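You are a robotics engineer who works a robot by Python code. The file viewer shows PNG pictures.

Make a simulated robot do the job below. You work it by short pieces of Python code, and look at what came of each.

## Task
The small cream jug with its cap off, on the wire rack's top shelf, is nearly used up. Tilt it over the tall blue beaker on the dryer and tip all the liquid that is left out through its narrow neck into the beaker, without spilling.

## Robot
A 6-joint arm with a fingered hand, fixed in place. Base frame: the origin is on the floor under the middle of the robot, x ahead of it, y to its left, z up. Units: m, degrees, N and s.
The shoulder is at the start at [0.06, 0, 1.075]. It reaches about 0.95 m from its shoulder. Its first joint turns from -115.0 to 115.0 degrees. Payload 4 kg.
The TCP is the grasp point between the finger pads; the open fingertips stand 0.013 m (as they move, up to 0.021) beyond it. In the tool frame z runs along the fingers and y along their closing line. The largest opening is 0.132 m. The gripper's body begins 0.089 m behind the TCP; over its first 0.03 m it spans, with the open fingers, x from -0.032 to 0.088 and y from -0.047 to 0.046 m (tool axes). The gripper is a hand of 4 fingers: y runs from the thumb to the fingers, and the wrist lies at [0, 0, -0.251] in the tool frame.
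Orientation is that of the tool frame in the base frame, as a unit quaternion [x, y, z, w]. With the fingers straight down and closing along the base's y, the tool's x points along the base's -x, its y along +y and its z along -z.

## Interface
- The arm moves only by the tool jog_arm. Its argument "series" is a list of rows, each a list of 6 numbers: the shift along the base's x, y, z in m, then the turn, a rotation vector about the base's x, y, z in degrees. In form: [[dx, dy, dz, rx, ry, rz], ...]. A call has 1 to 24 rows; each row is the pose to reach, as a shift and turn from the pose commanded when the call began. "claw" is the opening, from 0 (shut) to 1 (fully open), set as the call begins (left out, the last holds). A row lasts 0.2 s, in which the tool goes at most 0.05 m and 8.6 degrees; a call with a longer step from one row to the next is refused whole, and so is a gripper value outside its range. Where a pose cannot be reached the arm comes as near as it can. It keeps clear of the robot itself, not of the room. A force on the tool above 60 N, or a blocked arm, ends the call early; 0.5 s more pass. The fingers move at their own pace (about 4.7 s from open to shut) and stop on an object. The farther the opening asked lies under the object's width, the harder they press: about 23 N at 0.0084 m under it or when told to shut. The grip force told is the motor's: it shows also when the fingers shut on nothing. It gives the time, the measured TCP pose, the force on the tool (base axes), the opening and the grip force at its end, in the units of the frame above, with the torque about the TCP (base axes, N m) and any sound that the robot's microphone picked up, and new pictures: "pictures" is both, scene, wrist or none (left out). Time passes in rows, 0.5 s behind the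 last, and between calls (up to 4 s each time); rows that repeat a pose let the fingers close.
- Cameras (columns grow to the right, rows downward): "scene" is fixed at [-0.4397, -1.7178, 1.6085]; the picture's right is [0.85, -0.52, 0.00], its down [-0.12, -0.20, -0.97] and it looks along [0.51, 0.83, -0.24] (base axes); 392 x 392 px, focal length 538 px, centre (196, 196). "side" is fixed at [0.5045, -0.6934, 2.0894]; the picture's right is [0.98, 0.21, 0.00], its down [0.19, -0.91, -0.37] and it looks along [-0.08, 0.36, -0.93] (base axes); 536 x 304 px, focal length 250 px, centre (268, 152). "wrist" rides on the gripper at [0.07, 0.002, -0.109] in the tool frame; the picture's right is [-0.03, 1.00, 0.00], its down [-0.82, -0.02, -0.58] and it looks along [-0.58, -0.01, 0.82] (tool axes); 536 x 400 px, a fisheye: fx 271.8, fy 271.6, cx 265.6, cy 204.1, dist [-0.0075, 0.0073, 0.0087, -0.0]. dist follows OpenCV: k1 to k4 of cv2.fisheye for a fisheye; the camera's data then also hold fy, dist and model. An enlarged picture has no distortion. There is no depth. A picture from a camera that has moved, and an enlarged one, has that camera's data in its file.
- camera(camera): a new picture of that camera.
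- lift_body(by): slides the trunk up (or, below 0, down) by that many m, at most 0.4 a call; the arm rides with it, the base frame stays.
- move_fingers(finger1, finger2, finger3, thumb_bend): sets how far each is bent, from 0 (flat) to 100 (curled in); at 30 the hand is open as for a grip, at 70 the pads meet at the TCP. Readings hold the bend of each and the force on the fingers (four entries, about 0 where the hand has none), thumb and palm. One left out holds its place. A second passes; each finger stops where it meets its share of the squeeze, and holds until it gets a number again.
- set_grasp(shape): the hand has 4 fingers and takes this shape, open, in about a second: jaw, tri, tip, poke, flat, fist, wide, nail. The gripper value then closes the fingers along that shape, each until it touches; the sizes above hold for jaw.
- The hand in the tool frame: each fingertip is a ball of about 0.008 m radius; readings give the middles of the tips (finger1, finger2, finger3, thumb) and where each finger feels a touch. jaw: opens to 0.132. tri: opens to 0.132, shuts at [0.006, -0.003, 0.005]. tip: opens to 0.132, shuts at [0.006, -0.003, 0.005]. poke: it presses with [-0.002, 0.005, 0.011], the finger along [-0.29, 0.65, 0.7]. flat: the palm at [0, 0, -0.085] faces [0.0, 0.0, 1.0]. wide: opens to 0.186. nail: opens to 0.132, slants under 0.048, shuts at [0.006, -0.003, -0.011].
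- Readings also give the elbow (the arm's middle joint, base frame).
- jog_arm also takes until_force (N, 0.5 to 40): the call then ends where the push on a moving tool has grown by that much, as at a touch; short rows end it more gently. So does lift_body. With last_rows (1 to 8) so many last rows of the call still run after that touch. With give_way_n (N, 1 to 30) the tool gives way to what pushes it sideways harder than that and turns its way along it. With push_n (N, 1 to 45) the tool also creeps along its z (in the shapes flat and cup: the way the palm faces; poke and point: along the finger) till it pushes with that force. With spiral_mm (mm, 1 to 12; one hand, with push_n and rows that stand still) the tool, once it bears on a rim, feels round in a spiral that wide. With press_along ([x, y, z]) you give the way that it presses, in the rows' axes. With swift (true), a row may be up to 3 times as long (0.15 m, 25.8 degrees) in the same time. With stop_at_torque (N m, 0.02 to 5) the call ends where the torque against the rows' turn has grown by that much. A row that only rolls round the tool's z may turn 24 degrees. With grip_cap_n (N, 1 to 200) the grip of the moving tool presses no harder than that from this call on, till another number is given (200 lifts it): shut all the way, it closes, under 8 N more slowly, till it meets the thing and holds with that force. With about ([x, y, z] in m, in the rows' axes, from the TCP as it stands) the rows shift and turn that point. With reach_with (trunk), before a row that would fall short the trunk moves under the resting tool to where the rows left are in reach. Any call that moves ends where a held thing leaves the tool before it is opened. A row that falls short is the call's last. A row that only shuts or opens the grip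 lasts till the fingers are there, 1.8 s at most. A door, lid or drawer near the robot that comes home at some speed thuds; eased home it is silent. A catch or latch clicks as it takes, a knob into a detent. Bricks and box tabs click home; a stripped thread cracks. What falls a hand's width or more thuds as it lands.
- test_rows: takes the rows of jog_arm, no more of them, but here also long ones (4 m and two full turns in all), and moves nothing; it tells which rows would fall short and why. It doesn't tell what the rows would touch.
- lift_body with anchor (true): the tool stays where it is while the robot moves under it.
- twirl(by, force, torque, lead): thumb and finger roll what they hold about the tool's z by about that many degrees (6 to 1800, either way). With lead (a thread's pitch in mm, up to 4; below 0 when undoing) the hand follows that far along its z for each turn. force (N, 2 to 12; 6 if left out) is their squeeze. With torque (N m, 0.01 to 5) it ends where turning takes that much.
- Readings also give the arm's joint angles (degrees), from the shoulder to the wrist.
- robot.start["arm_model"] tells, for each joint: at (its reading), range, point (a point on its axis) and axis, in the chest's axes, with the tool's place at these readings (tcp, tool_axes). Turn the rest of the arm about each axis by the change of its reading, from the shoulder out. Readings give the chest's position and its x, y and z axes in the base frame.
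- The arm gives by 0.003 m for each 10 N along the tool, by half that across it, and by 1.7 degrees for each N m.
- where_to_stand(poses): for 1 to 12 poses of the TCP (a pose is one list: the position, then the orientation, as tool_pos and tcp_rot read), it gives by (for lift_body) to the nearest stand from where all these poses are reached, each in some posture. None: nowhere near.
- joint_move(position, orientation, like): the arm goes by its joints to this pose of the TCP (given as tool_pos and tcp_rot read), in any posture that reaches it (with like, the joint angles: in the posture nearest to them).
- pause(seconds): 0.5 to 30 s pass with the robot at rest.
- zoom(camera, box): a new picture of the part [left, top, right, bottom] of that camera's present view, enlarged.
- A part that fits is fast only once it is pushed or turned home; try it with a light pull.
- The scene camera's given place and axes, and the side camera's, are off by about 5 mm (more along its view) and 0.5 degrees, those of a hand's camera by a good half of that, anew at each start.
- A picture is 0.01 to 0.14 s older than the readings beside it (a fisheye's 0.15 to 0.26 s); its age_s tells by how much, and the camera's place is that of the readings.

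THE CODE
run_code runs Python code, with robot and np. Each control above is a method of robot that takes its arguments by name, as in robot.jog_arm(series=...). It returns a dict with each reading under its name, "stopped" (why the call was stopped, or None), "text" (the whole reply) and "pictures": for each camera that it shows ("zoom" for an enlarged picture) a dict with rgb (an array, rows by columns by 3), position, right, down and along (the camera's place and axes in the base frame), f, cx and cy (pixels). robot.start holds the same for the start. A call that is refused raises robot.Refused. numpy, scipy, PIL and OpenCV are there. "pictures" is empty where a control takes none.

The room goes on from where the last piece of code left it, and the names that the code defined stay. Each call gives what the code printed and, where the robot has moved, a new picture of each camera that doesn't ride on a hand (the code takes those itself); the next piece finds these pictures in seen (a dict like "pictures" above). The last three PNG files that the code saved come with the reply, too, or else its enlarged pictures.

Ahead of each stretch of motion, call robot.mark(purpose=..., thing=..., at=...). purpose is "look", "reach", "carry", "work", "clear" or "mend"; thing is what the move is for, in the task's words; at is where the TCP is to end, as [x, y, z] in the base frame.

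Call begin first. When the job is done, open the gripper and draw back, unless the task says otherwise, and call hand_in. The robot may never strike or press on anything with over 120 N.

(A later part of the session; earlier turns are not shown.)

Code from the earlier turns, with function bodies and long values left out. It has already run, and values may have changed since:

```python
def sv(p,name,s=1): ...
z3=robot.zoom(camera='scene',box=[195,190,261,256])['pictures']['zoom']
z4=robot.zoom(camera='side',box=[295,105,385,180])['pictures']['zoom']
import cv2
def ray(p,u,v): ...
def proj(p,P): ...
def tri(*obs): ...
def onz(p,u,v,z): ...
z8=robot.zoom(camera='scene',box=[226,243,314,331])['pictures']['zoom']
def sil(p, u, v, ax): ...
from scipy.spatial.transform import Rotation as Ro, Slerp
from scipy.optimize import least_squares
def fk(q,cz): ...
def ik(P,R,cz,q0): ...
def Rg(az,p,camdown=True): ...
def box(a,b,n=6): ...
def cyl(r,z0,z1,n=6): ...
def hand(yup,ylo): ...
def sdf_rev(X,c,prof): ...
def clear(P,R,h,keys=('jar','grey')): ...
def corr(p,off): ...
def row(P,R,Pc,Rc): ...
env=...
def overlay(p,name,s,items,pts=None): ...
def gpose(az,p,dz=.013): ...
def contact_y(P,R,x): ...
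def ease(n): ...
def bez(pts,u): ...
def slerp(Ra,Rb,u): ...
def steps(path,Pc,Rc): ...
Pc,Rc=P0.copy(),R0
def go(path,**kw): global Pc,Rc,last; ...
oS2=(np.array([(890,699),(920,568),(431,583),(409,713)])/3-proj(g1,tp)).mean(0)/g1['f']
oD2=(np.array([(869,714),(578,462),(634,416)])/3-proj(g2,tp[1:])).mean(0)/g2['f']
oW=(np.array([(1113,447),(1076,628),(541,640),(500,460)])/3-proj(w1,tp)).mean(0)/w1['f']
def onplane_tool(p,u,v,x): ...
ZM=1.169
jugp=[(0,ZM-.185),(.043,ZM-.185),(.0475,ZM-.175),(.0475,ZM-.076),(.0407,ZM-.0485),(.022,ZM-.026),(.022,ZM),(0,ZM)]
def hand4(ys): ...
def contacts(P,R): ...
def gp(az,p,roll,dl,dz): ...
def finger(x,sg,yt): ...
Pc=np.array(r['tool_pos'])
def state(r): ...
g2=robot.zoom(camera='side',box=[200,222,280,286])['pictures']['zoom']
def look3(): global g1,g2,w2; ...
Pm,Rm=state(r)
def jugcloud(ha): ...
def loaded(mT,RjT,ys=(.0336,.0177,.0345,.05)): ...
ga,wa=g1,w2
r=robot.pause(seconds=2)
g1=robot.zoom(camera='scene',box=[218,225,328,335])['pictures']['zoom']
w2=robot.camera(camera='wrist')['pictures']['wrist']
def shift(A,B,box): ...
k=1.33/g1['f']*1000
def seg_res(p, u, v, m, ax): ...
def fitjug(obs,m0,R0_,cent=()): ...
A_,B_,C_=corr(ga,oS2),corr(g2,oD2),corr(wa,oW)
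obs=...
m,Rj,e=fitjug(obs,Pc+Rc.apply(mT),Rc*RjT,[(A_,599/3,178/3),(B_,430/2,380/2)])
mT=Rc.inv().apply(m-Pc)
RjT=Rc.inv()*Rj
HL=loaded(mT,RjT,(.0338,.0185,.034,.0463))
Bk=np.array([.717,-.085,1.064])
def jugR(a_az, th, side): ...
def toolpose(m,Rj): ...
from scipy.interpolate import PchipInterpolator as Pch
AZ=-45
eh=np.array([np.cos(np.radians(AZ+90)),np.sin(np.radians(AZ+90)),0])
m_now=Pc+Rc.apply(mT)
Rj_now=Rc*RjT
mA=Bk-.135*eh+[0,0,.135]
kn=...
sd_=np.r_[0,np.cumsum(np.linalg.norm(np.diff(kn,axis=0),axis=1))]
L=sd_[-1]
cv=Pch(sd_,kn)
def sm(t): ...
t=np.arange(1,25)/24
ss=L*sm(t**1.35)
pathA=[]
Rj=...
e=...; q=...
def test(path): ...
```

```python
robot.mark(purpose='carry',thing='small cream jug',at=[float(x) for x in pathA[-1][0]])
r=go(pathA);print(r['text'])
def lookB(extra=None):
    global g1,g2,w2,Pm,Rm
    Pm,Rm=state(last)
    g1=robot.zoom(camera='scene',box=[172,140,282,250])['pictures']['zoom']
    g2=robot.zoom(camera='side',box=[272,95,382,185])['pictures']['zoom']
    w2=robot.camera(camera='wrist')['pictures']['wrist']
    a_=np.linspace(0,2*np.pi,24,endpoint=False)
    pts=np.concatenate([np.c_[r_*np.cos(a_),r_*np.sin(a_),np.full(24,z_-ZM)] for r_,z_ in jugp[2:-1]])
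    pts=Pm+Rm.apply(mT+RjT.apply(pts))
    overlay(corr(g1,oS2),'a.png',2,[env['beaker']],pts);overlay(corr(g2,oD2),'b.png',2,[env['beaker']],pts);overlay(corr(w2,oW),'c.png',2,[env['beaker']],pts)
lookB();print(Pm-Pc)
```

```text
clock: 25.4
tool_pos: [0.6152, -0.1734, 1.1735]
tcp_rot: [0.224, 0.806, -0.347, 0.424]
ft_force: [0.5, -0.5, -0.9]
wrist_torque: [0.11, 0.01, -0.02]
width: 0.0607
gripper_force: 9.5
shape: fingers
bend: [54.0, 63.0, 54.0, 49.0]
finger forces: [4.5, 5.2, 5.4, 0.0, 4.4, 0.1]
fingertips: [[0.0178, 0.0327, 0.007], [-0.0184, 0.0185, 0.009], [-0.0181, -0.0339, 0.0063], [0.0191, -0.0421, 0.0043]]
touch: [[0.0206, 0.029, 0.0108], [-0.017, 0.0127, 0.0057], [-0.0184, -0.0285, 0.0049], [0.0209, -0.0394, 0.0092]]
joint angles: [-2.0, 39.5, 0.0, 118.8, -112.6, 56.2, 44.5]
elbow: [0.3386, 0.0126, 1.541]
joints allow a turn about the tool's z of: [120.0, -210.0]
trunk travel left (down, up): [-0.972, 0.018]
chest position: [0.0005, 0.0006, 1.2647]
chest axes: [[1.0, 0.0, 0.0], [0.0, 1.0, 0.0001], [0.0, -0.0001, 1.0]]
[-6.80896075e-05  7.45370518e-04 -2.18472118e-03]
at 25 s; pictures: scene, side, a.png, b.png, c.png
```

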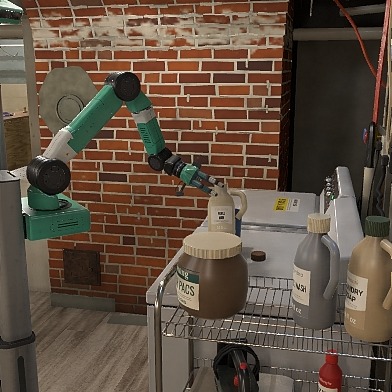

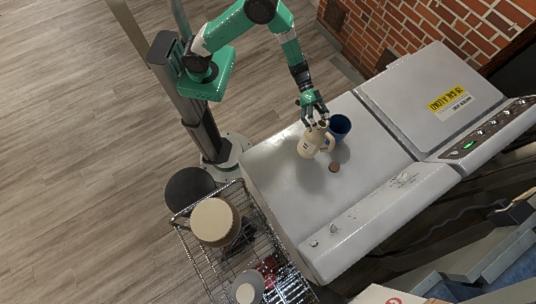

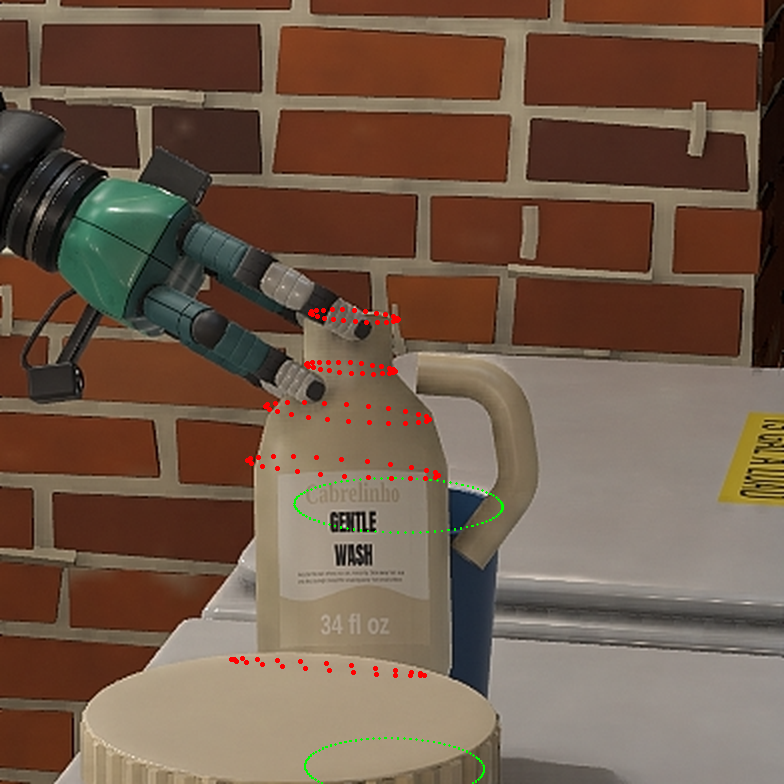

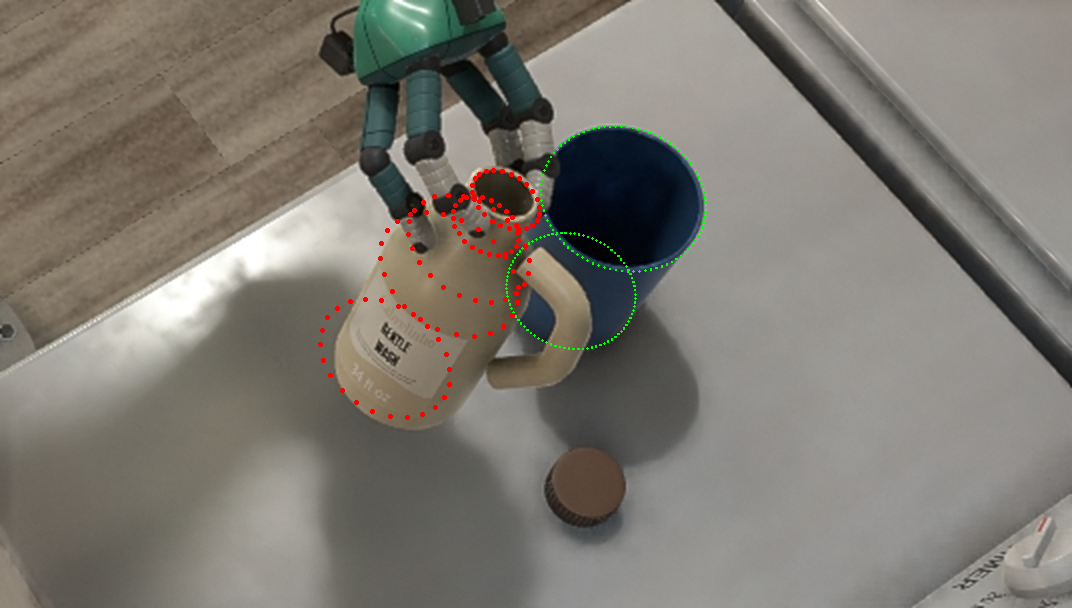

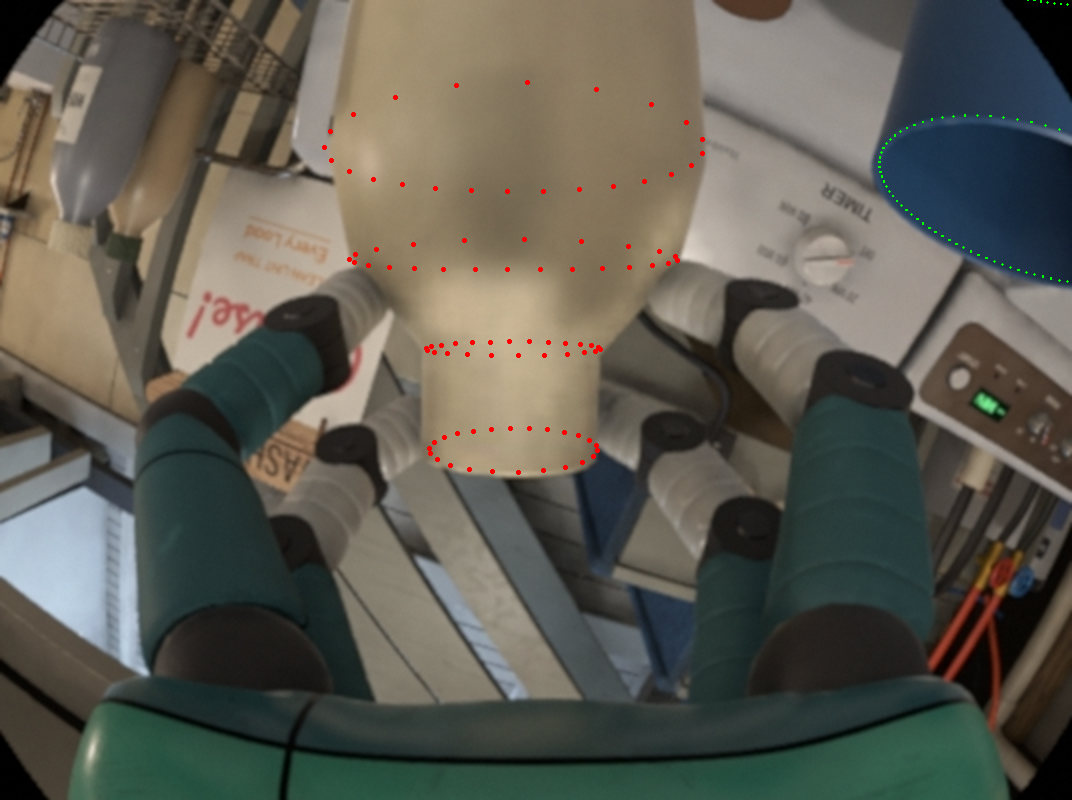

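```python
tp=Pm+Rm.apply(last['fingertips'])
print(proj(corr(g1,oS2),tp[2:])*2,proj(corr(g2,oD2),tp[2:])*2)
oS3=(np.array([(356,325),(310,387)])/2-proj(g1,tp[2:])).mean(0)/g1['f']
oD3=(np.array([(479,225),(424,239)])/2-proj(g2,tp[2:])).mean(0)/g2['f'];print(oS3,oD3)
A_,B_,C_=corr(g1,oS3),corr(g2,oD3),corr(w2,oW)
obs=[(A_,u/2,v/2) for u,v in [(255,480),(256,560),(258,640),(448,490),(450,570),(451,650),(304,345),(393,345)]]+[(B_,u/2,v/2) for u,v in [(378,262),(343,335),(335,372),(365,415),(415,429),(465,402),(500,345)]]+[(C_,u/2,v/2) for u,v in [(347,10),(335,150),(692,10),(703,150),(423,400),(599,380),(513,478)]]
m,Rj,e=fitjug(obs,Pm+Rm.apply(mT),Rm*RjT,[(B_,502/2,194/2)])
print(m,Rj.apply([0,0,1]),e,'change',(RjT.inv()*Rm.inv()*Rj).as_rotvec(degrees=True))
mT=Rm.inv().apply(m-Pm);RjT=Rm.inv()*Rj;print(mT,RjT.apply([0,0,1]))
print('tips in jug frame',RjT.inv().apply(np.array(last['fingertips'])-mT).round(4))
print('beaker',tri((corr(z3,oS3),389.5/2,254/2),(corr(z4,oD3),535/2,155.5/2)))
cp=tri((corr(z8,oS3),416/3,135/3),(corr(z4,oD3),493/2,497/2));print('cap',cp,sil(corr(z8,oS3),333/3,215/3,cp[0][:2]))
lookB()
```

```text
[[354.16922241 324.33250231]
 [310.3302576  385.75243777]] [[475.87565373 225.6240146 ]
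 [423.5506375  240.37016846]]
[-0.00272955  0.00223484] [-0.00107343  0.00146635]
[ 0.61795554 -0.17758055  1.19757643] [0.16185416 0.29651247 0.94121389] 0.0018404630538835995 change [-5.51271563e+00  1.31202076e+00 -1.23296740e-14]
[-0.02196649 -0.00984258 -0.00503404] [-0.85722809 -0.04627528 -0.51285338]
tips in jug frame [[ 0.0413 -0.0071 -0.0422]
 [ 0.0214 -0.0206 -0.0116]
 [-0.0255  0.0028 -0.008 ]
 [-0.0259  0.0257 -0.0385]]
beaker (array([ 0.7161, -0.0848,  1.0623]), [0.0001, 0.0001])
cap (array([ 0.7398, -0.2448,  0.937 ]), [0.0018, 0.0018]) (0.0239, 0.913)
at 25 s; pictures: a.png, b.png, c.png
```

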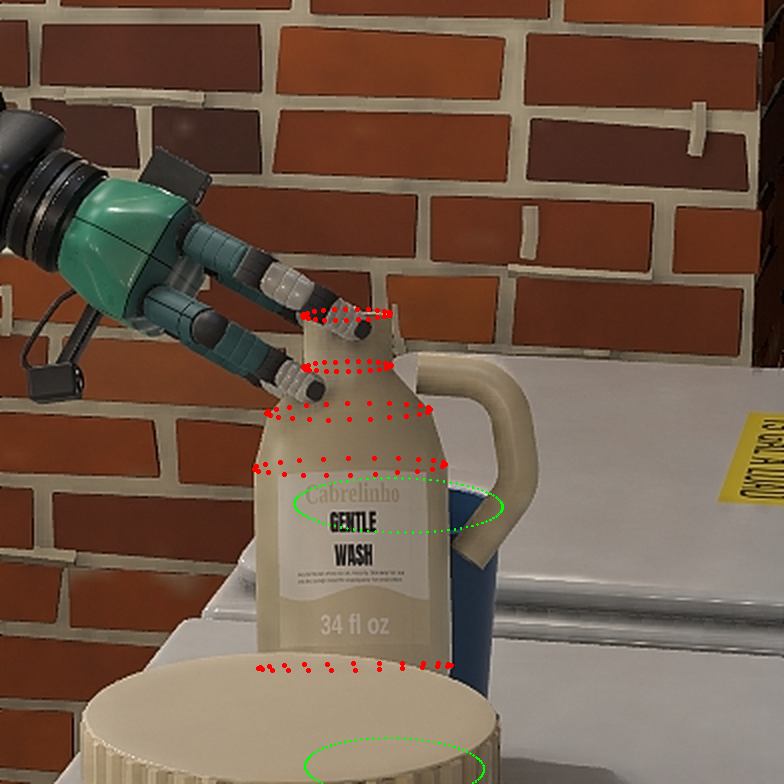

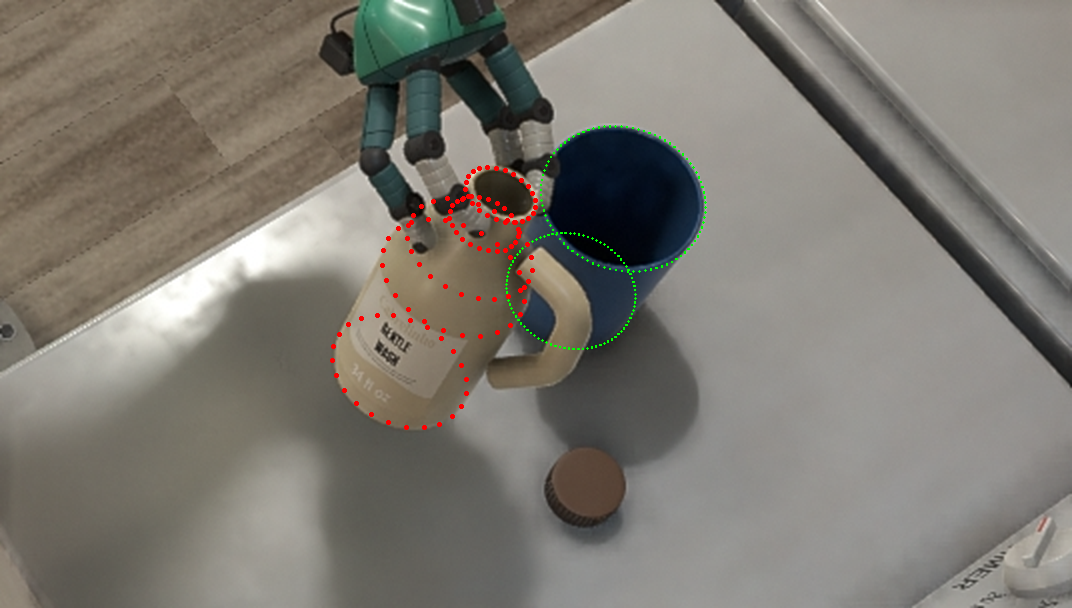

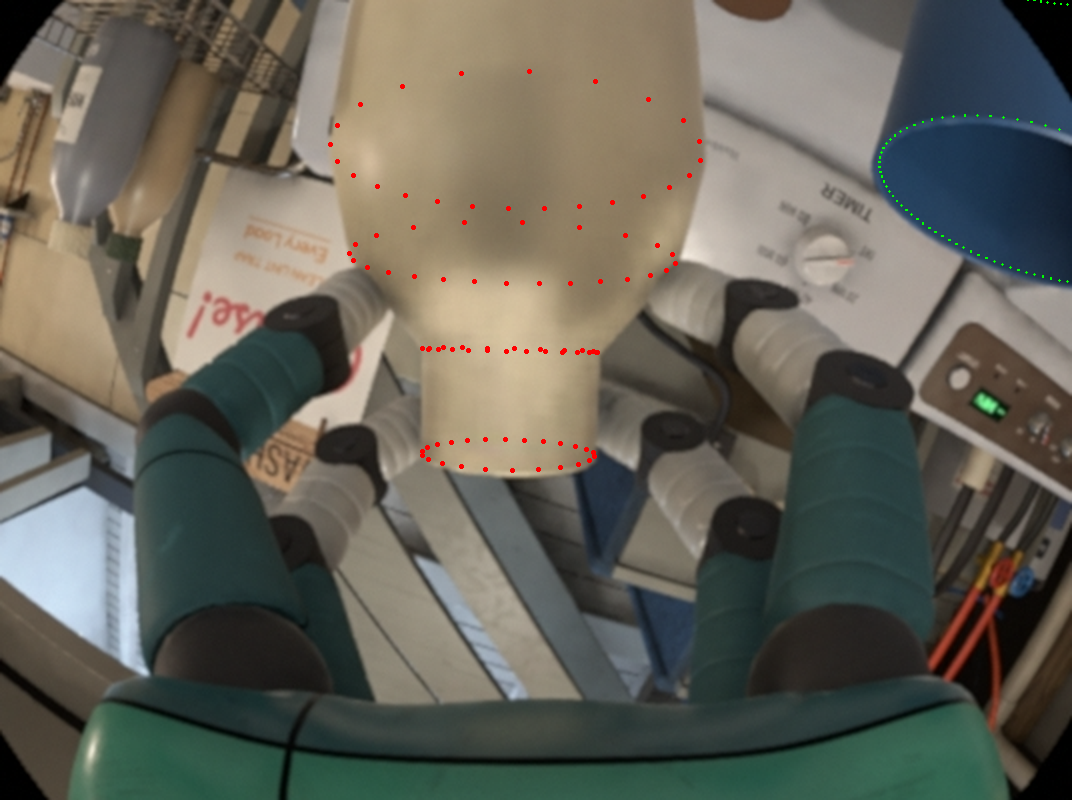

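```python
Bk=np.array([.716,-.085,1.0625]);env['beaker']=(Bk[:2],[(0,.915),(.049,.915),(.056,Bk[2]),(0,Bk[2])])
S=np.array([.60,-.20]);ZD=.914
Rj_now=Rm*RjT;ax=Rj_now.apply([0,0,1]);cr=np.cross(ax,[0,0,1]);Rup=Ro.from_rotvec(cr/np.linalg.norm(cr)*np.arccos(ax[2]))*Rj_now
Pd,Rd=toolpose(np.r_[S,ZD+.185],Rup);off=Pc-Pm;Pd=Pd+off
robot.mark(purpose='carry',thing='small cream jug',at=[float(x) for x in Pd])
P1=Pd+[0,0,.014];Pa,Ra=Pc.copy(),Rc
r=go([(bez([Pa,P1+[0,0,.04],P1],u),slerp(Ra,Rd,min(1,u*1.1))) for u in ease(9)]);print(r['text'])
if not r['stopped']:
    r=go([(P1-[0,0,.003*i],Rd) for i in range(1,9)],until_force=2.2);print(r['text'])
lookB()
print(Pm+Rm.apply(mT))
```

```text
clock: 27.5
tool_pos: [0.602, -0.189, 1.0925]
tcp_rot: [0.313, 0.811, -0.203, 0.45]
ft_force: [-0.1, -1.1, -3.1]
wrist_torque: [0.06, 0.03, 0.02]
width: 0.0595
gripper_force: 9.0
shape: fingers
bend: [55.0, 63.0, 54.0, 49.0]
finger forces: [3.7, 5.2, 5.0, 0.1, 4.4, 0.0]
fingertips: [[0.0174, 0.0318, 0.0082], [-0.0184, 0.0185, 0.009], [-0.0181, -0.0339, 0.0063], [0.0191, -0.0421, 0.0043]]
touch: [[0.0207, 0.0274, 0.0098], [-0.0171, 0.0121, 0.0054], [-0.0186, -0.0284, 0.0049], [0.0209, -0.0389, 0.0091]]
joint angles: [5.1, 45.4, 0.0, 124.9, -135.1, 52.1, 78.9]
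elbow: [0.3608, -0.0253, 1.5118]
joints allow a turn about the tool's z of: [90.0, -250.0]
trunk travel left (down, up): [-0.972, 0.018]
chest position: [0.0006, 0.0008, 1.2647]
chest axes: [[1.0, 0.0, -0.0001], [0.0, 1.0, -0.0001], [0.0001, 0.0001, 1.0]]
STOPPED stopped in row 7: the force on the tool changed by as much as was asked; the commanded pose now lies on the row's line, as far along as the tool got
clock: 29.4
tool_pos: [0.602, -0.1891, 1.0805]
tcp_rot: [0.314, 0.811, -0.203, 0.45]
ft_force: [-0.2, 0.2, -1.2]
wrist_torque: [0.07, -0.03, -0.01]
width: 0.0611
gripper_force: 7.0
shape: fingers
bend: [56.0, 64.0, 54.0, 48.0]
finger forces: [2.3, 4.4, 7.2, 0.1, 0.3, 0.1]
fingertips: [[0.0182, 0.0299, 0.0062], [-0.0179, 0.0155, 0.0084], [-0.0184, -0.0348, 0.0059], [0.0191, -0.0459, 0.0056]]
touch: [[0.0208, 0.0246, 0.0084], [-0.0167, 0.0108, 0.0062], [-0.0181, -0.0292, 0.0052], [0.0214, -0.041, 0.01]]
joint angles: [5.2, 47.4, 0.0, 124.4, -136.1, 53.2, 80.3]
elbow: [0.3738, -0.0291, 1.4997]
joints allow a turn about the tool's z of: [90.0, -250.0]
trunk travel left (down, up): [-0.971, 0.019]
chest position: [0.0006, 0.0006, 1.2647]
chest axes: [[1.0, 0.0, -0.0001], [0.0, 1.0, 0.0001], [0.0001, -0.0001, 1.0]]
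stopped in row 7: the force on the tool changed by as much as was asked; the commanded pose now lies on the row's line, as far along as the tool got
[ 0.60089531 -0.20028473  1.10237295]
at 29 s; pictures: scene, side, a.png, b.png, c.png
```

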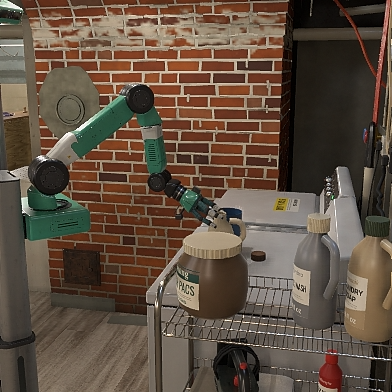

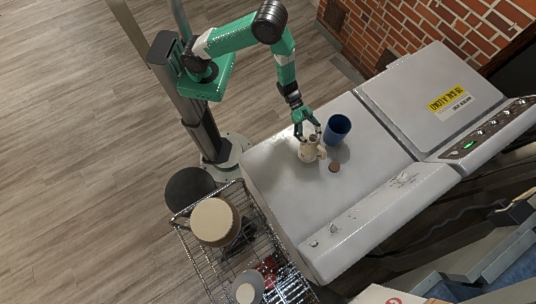

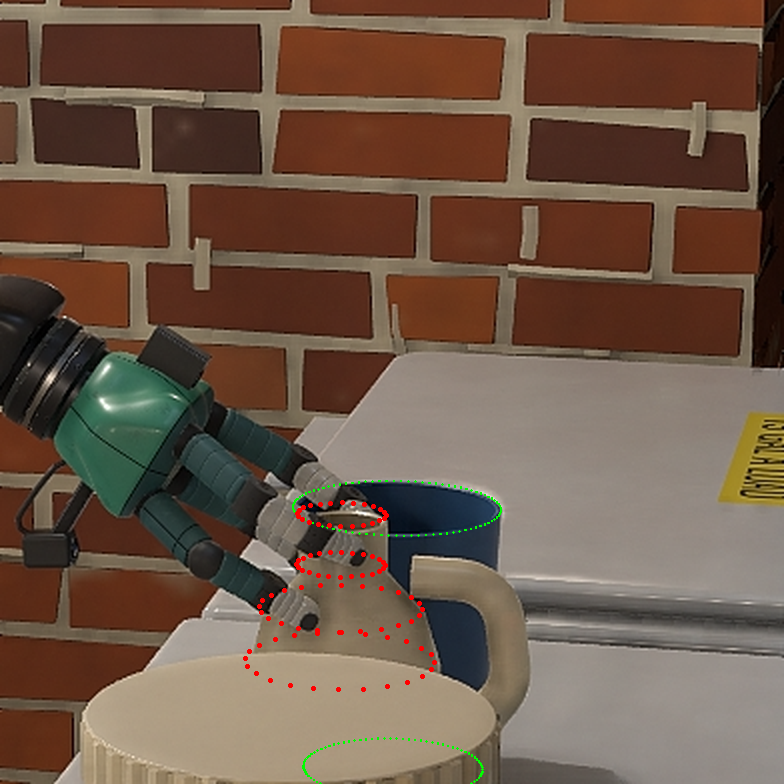

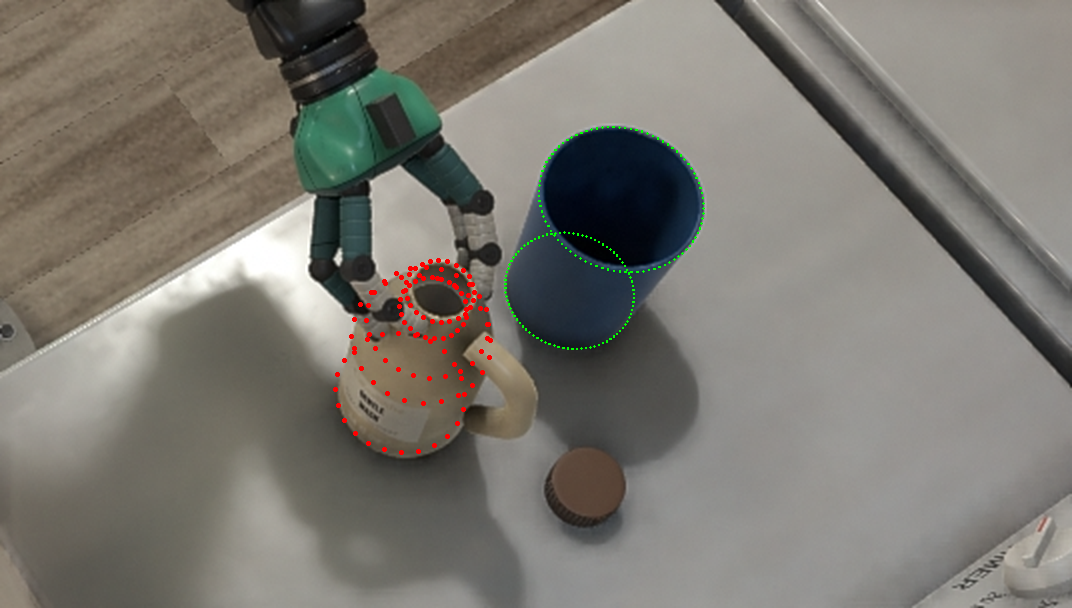

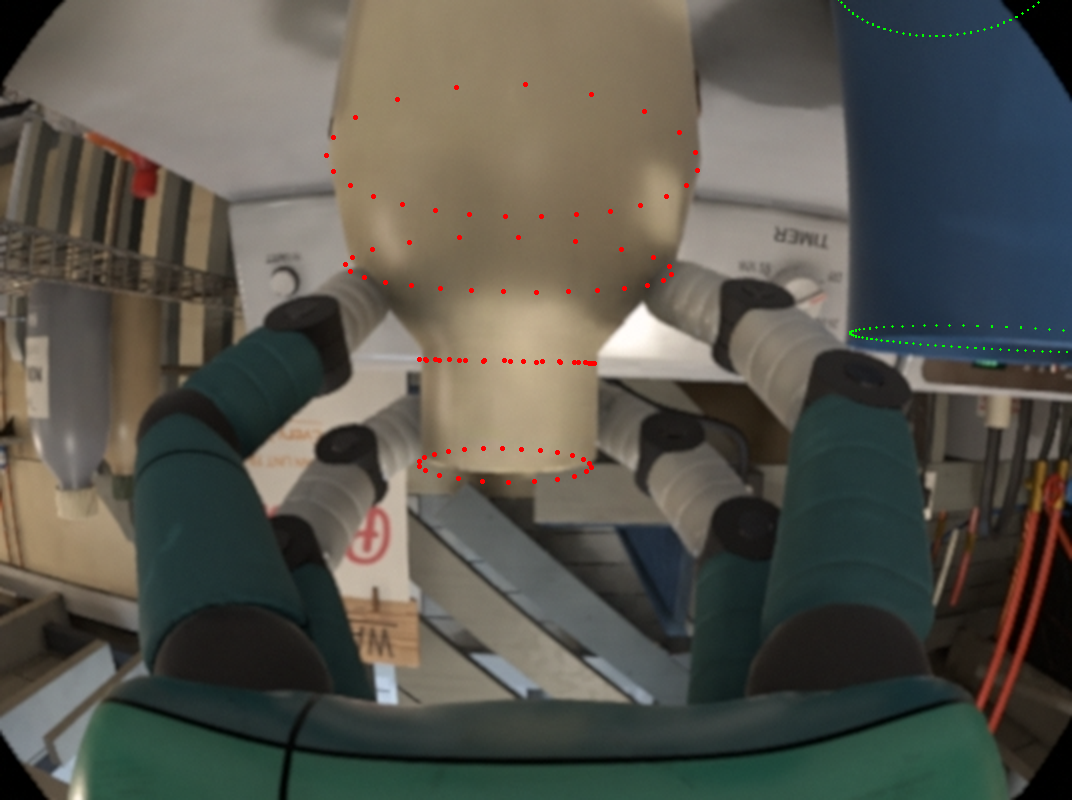

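```python
Pa,Ra=Pc.copy(),Rc
robot.mark(purpose='carry',thing='small cream jug',at=[float(x) for x in Pa-[0,0,.003]])
r=go([(Pa-[0,0,dz],Ra) for dz in (.0015,.003)]);print(r['ft_force'],r['wrist_torque'],r['tool_pos'],r['finger forces'])
if r['ft_force'][2]>-.9:
    robot.mark(purpose='clear',thing='small cream jug',at=[float(x) for x in Pc])
    r=go([(Pc.copy(),Rc)],claw=1.0);print(r['text'])
lookB()
```

```text
[-0.1, -1.1, 2.1] [0.08, -0.04, 0.01] [0.6018, -0.1885, 1.0803] [3.3, 4.1, 7.6, 0.1, 0.0, 0.1]
clock: 31.5
tool_pos: [0.6029, -0.1898, 1.0763]
tcp_rot: [0.314, 0.81, -0.204, 0.451]
ft_force: [0.0, -0.3, 0.8]
mean force: [0.12, -0.34, 1.21]
wrist_torque: [0.01, -0.03, -0.02]
width: 0.1316
gripper_force: 0.0
shape: jaw
bend: [30.0, 30.0, 30.0, 30.0]
finger forces: [0.0, 0.0, 0.1, 0.1, 0.1, 0.1]
fingertips: [[0.0177, 0.0733, 0.0045], [-0.0181, 0.0742, 0.0065], [-0.0175, -0.0749, 0.0051], [0.0192, -0.0738, 0.0053]]
joint angles: [5.2, 47.9, 0.0, 124.3, -136.2, 53.5, 80.5]
elbow: [0.3712, -0.0262, 1.4969]
joints allow a turn about the tool's z of: [90.0, -250.0]
trunk travel left (down, up): [-0.971, 0.019]
chest position: [0.0005, 0.0007, 1.2647]
chest axes: [[1.0, 0.0, 0.0], [0.0, 1.0, 0.0], [0.0, 0.0, 1.0]]
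at 32 s; pictures: scene, side, a.png, b.png, c.png
```

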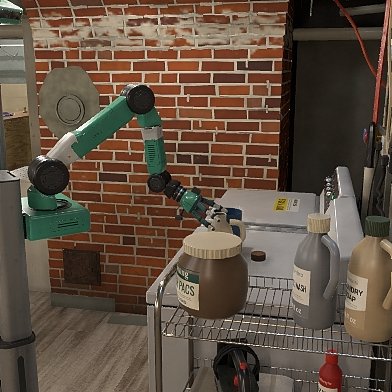

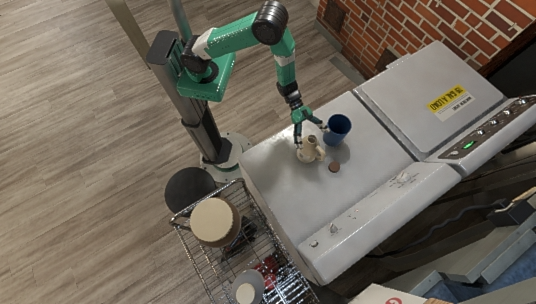

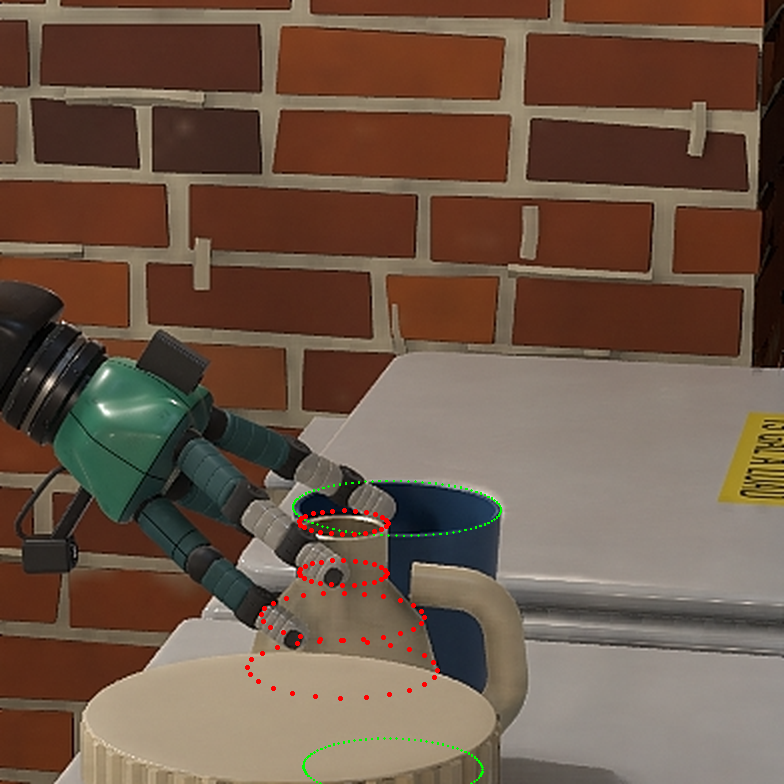

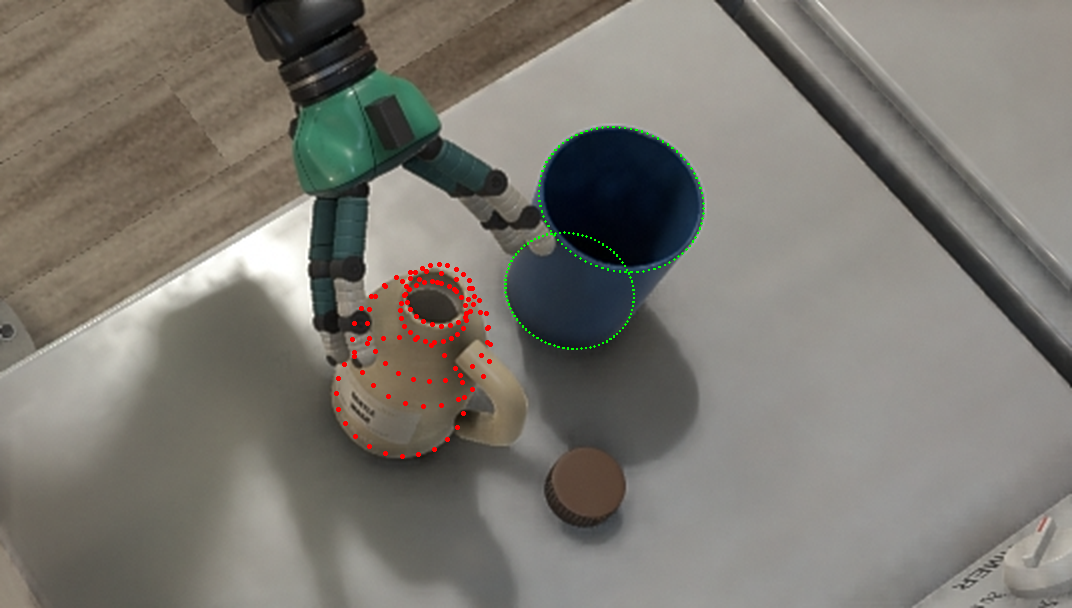

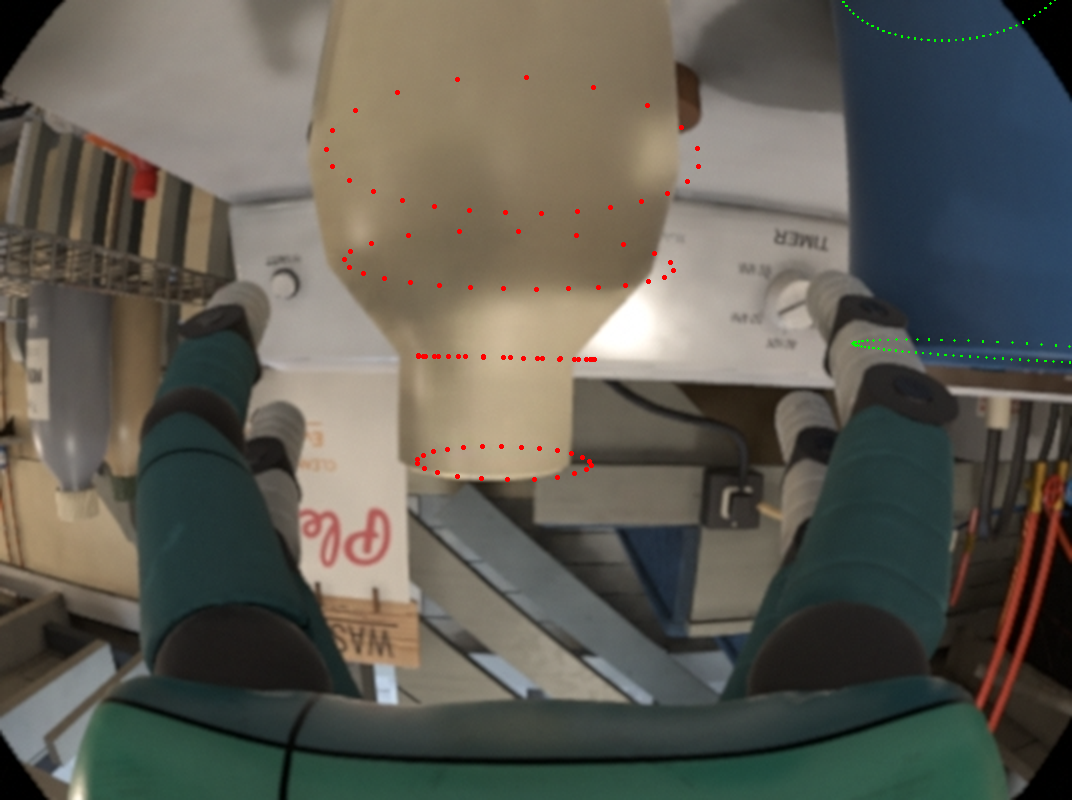

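```python
A_,B_,C_=corr(g1,oS3),corr(g2,oD3),corr(w2,oW)
obsC=[(C_,u/2,v/2) for u,v in [(331,10),(309,150),(666,10),(678,150),(399,400),(573,400),(487,479)]]
obs=obsC+[(B_,u/2,v/2) for u,v in [(333,400),(355,444),(398,458),(445,440)]]
def fitup(obs,cent,m0):
    def f(m):
        o_=[seg_res(p,u,v,m,np.array([0,0,1.])) for p,u,v in obs]
        for p,u,v in cent:
            o,d=ray(p,u,v);o_+=list(2*np.cross(m-o,d))
        return np.array(o_)
    s_=least_squares(f,m0);return s_.x,s_.fun.round(4)
mS,e=fitup(obs,[(A_,345/2,527/2),(B_,435/2,299/2)],np.array([.598,-.204,1.099]));print(mS,e)
hp=onz(B_,505/2,388/2,mS[2]-.04);haS=np.degrees(np.arctan2(*(hp-mS)[[1,0]]));print('handle',hp,haS,np.linalg.norm((hp-mS)[:2]),'hand az',np.degrees(np.arctan2(*Rm.apply([0,0,1])[[1,0]])))
jugS=[(r_,z_-ZM+mS[2]) for r_,z_ in jugp];env['jugS']=(mS[:2],jugS);ZD=mS[2]-.185
AZ=-45
for p,hh,dp in [(15,.08,.012),(12,.082,.012),(15,.08,.0),(15,.08,.02)]:
    Rb=Rg(AZ+180,p);Pb=np.r_[mS[:2],ZD+hh]+Rb.apply([0,0,dp]);Ho=hand4([.074]*4)
    print(p,hh,dp,clear(Pb,Rb,Ho,('jugS','beaker')),'low',min((Pb+Rb.apply(v[:,:3]))[:,2].min() for v in Ho.values())-ZD,ik(Pb,Rb,1.265,last['joint angles'])[0].round(0))
```

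```text
[ 0.59843483 -0.20541179  1.09803491] [-0.0004 -0.0006 -0.001   0.0001 -0.0007  0.0004  0.0003 -0.0002  0.0009
 -0.0008 -0.0007 -0.0003 -0.0002 -0.0011  0.0003  0.0009  0.0005]
handle [ 0.6559 -0.2397  1.058 ] -30.823601709914637 0.06691731761983699 hand az -45.527615646896365
15 0.08 0.012 {'jugS': (0.0076, 'f2'), 'beaker': (0.0353, 'f2')} low 0.015325113512800637 [   6.   71.    0.  117. -142.   81.   95.]
12 0.082 0.012 {'jugS': (0.0084, 'f2'), 'beaker': (0.0351, 'f2')} low 0.011847121344284672 [   6.   72.    0.  116. -142.   85.   95.]
15 0.08 0.0 {'jugS': (0.0122, 'f2'), 'beaker': (0.0335, 'f2')} low 0.01843094205403084 [   5.   70.    0.  119. -141.   82.   96.]
15 0.08 0.02 {'jugS': (0.003, 'f2'), 'beaker': (0.0365, 'f2')} low 0.013254561151980426 [   7.   71.    0.  115. -143.   80.   94.]
at 32 s; pictures: none, as the robot has not moved
```

```python
Rb=Rg(AZ+180,15);Pb=np.r_[mS[:2],ZD+.08]+Rb.apply([0,0,.008])
off=Pc-Pm;offR=Rc*Rm.inv();print(off,offR.as_rotvec(degrees=True))
Pc,Rc=Pm.copy(),Rm
Pa,Ra=Pc.copy(),Rc
pathR=[(Pa+(Pb-Pa)*u,slerp(Ra,Rb,u)) for u in ease(7)]
print([clear(P,R,Ho,('jugS',))['jugS'][0] for P,R in pathR])
robot.mark(purpose='reach',thing='small cream jug',at=[float(x) for x in Pb])
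r=go(pathR);print(r['text']);print(np.array(r['tool_pos'])-Pb)
w2=robot.camera(camera='wrist')['pictures']['wrist'];overlay(corr(w2,oW),'c.png',2,[env['jugS']])
g2=robot.zoom(camera='side',box=[272,95,382,185])['pictures']['zoom'];sv(g2,'b.png',2)
```

```text
[-0.0009  0.0007  0.0012] [0.15219753 0.10853243 0.06429429]
[0.0147, 0.0129, 0.0105, 0.0104, 0.01, 0.0089, 0.0095]
clock: 33.3
tool_pos: [0.6032, -0.2101, 0.9909]
tcp_rot: [0.303, 0.735, -0.229, 0.562]
ft_force: [1.1, 0.6, -0.2]
wrist_torque: [-0.02, 0.0, -0.01]
width: 0.132
gripper_force: 0.1
shape: jaw
bend: [30.0, 30.0, 30.0, 30.0]
finger forces: [0.1, 0.0, 0.0, 0.1, 0.0, 0.1]
fingertips: [[0.0177, 0.0733, 0.0045], [-0.0181, 0.0742, 0.0065], [-0.0175, -0.0749, 0.0051], [0.0192, -0.0738, 0.0053]]
joint angles: [6.2, 70.3, 0.0, 118.2, -142.6, 81.5, 95.5]
elbow: [0.4361, -0.0391, 1.3592]
joints allow a turn about the tool's z of: [70.0, -260.0]
trunk travel left (down, up): [-0.971, 0.019]
chest position: [0.0006, 0.0008, 1.2647]
chest axes: [[1.0, 0.0, -0.0001], [0.0, 1.0, -0.0001], [0.0001, 0.0001, 1.0]]
[-6.98928752e-04  7.75892196e-04 -6.43598769e-05]
at 33 s; pictures: scene, side, c.png, b.png
```

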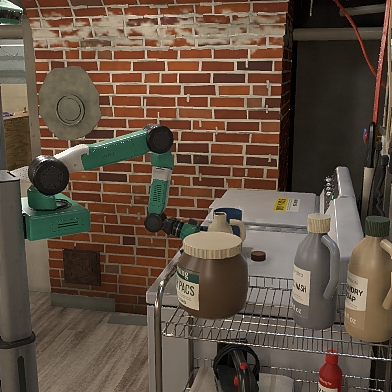

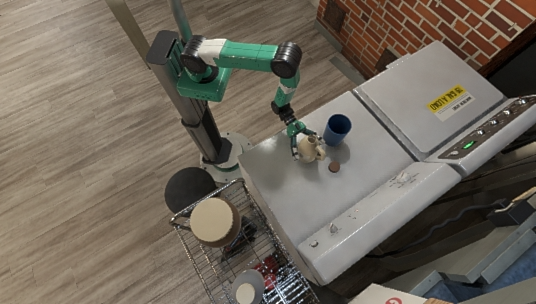

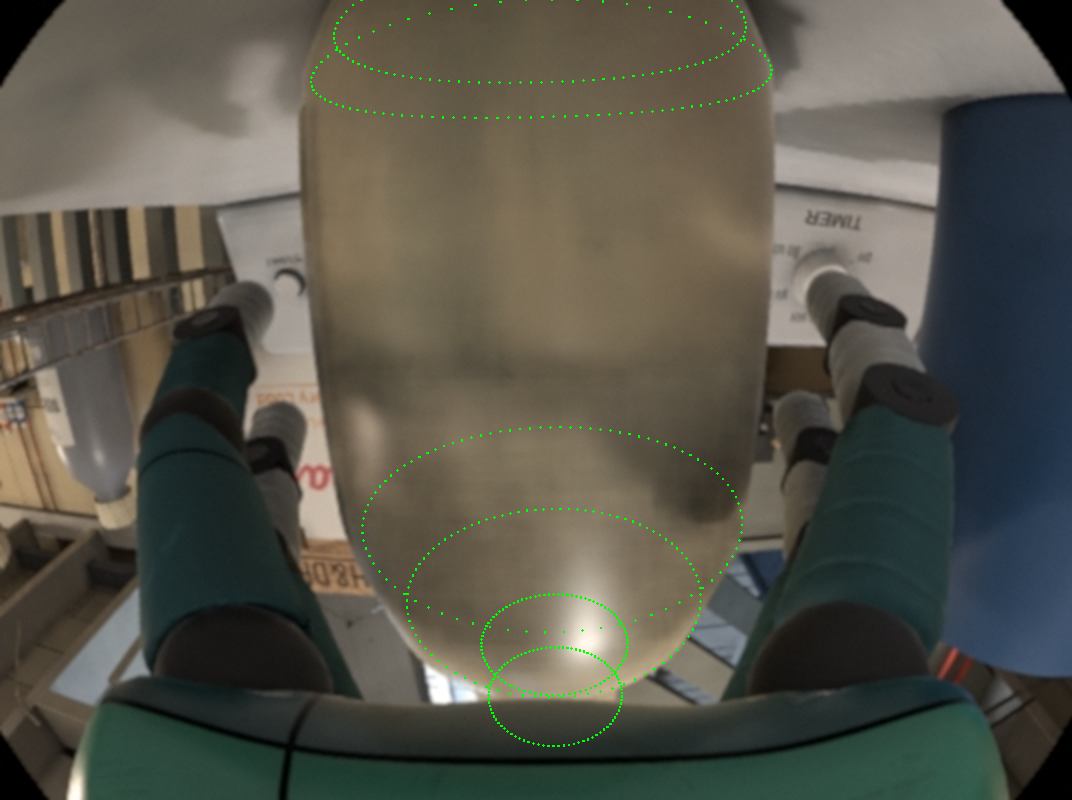

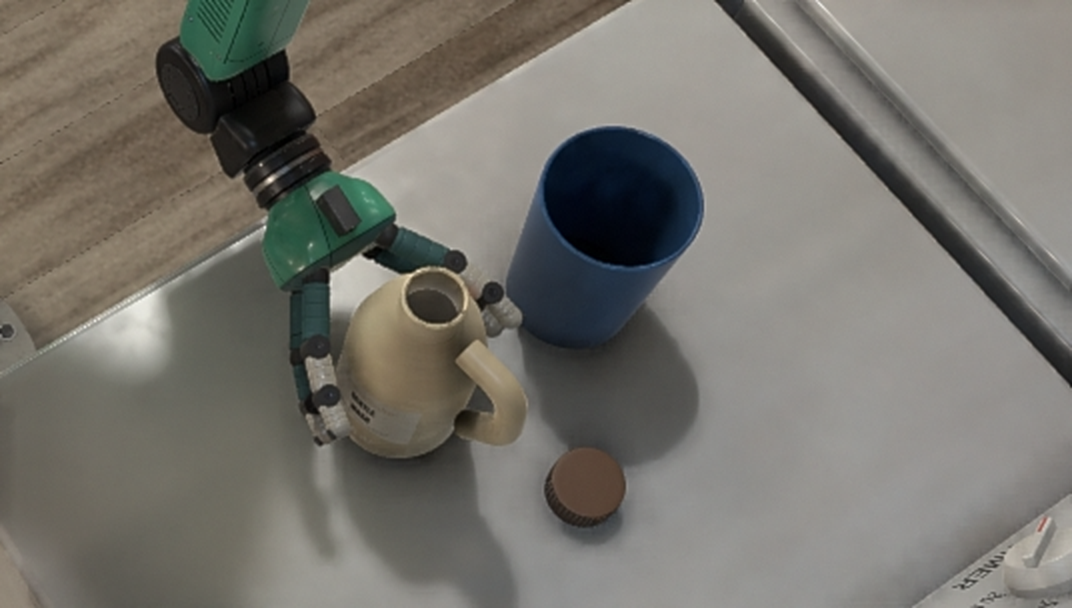

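```python
robot.mark(purpose='reach',thing='small cream jug',at=[float(x) for x in Pb])
r=go([(Pc.copy(),Rc)]*2,claw=0.5);print(r['text'])
Pm,Rm=state(r)
mT=Rm.inv().apply(mS-Pm);RjT=Rm.inv()*Ro.from_euler('z',AZ+114,degrees=True);print(mT)
lookB()
```

```text
clock: 34.8
tool_pos: [0.6032, -0.2104, 0.9911]
tcp_rot: [0.304, 0.736, -0.23, 0.56]
ft_force: [0.1, -1.1, -0.7]
mean force: [0.03, 0.04, 0.14]
wrist_torque: [0.04, 0.07, 0.04]
width: 0.084
gripper_force: 22.5
shape: jaw
bend: [44.0, 47.0, 45.0, 44.0]
finger forces: [21.2, 20.7, 19.8, 0.0, 22.3, 0.0]
fingertips: [[0.0175, 0.0508, 0.0046], [-0.0185, 0.0455, 0.0052], [-0.0178, -0.0495, 0.0045], [0.0194, -0.0521, 0.0048]]
touch: [[0.0181, 0.0454, 0.0049], [-0.0189, 0.0436, 0.0017], [-0.0181, -0.0444, 0.0037], [0.0185, -0.0492, -0.0055]]
joint angles: [6.2, 70.2, 0.0, 118.3, -142.7, 81.2, 95.4]
elbow: [0.4378, -0.0412, 1.3576]
joints allow a turn about the tool's z of: [70.0, -260.0]
trunk travel left (down, up): [-0.971, 0.019]
chest position: [0.0004, 0.0006, 1.2648]
chest axes: [[1.0, 0.0, 0.0], [0.0, 1.0, 0.0001], [0.0, -0.0001, 1.0]]
[-0.10119462  0.00038674 -0.03524436]
at 35 s; pictures: scene, side, a.png, b.png, c.png
```

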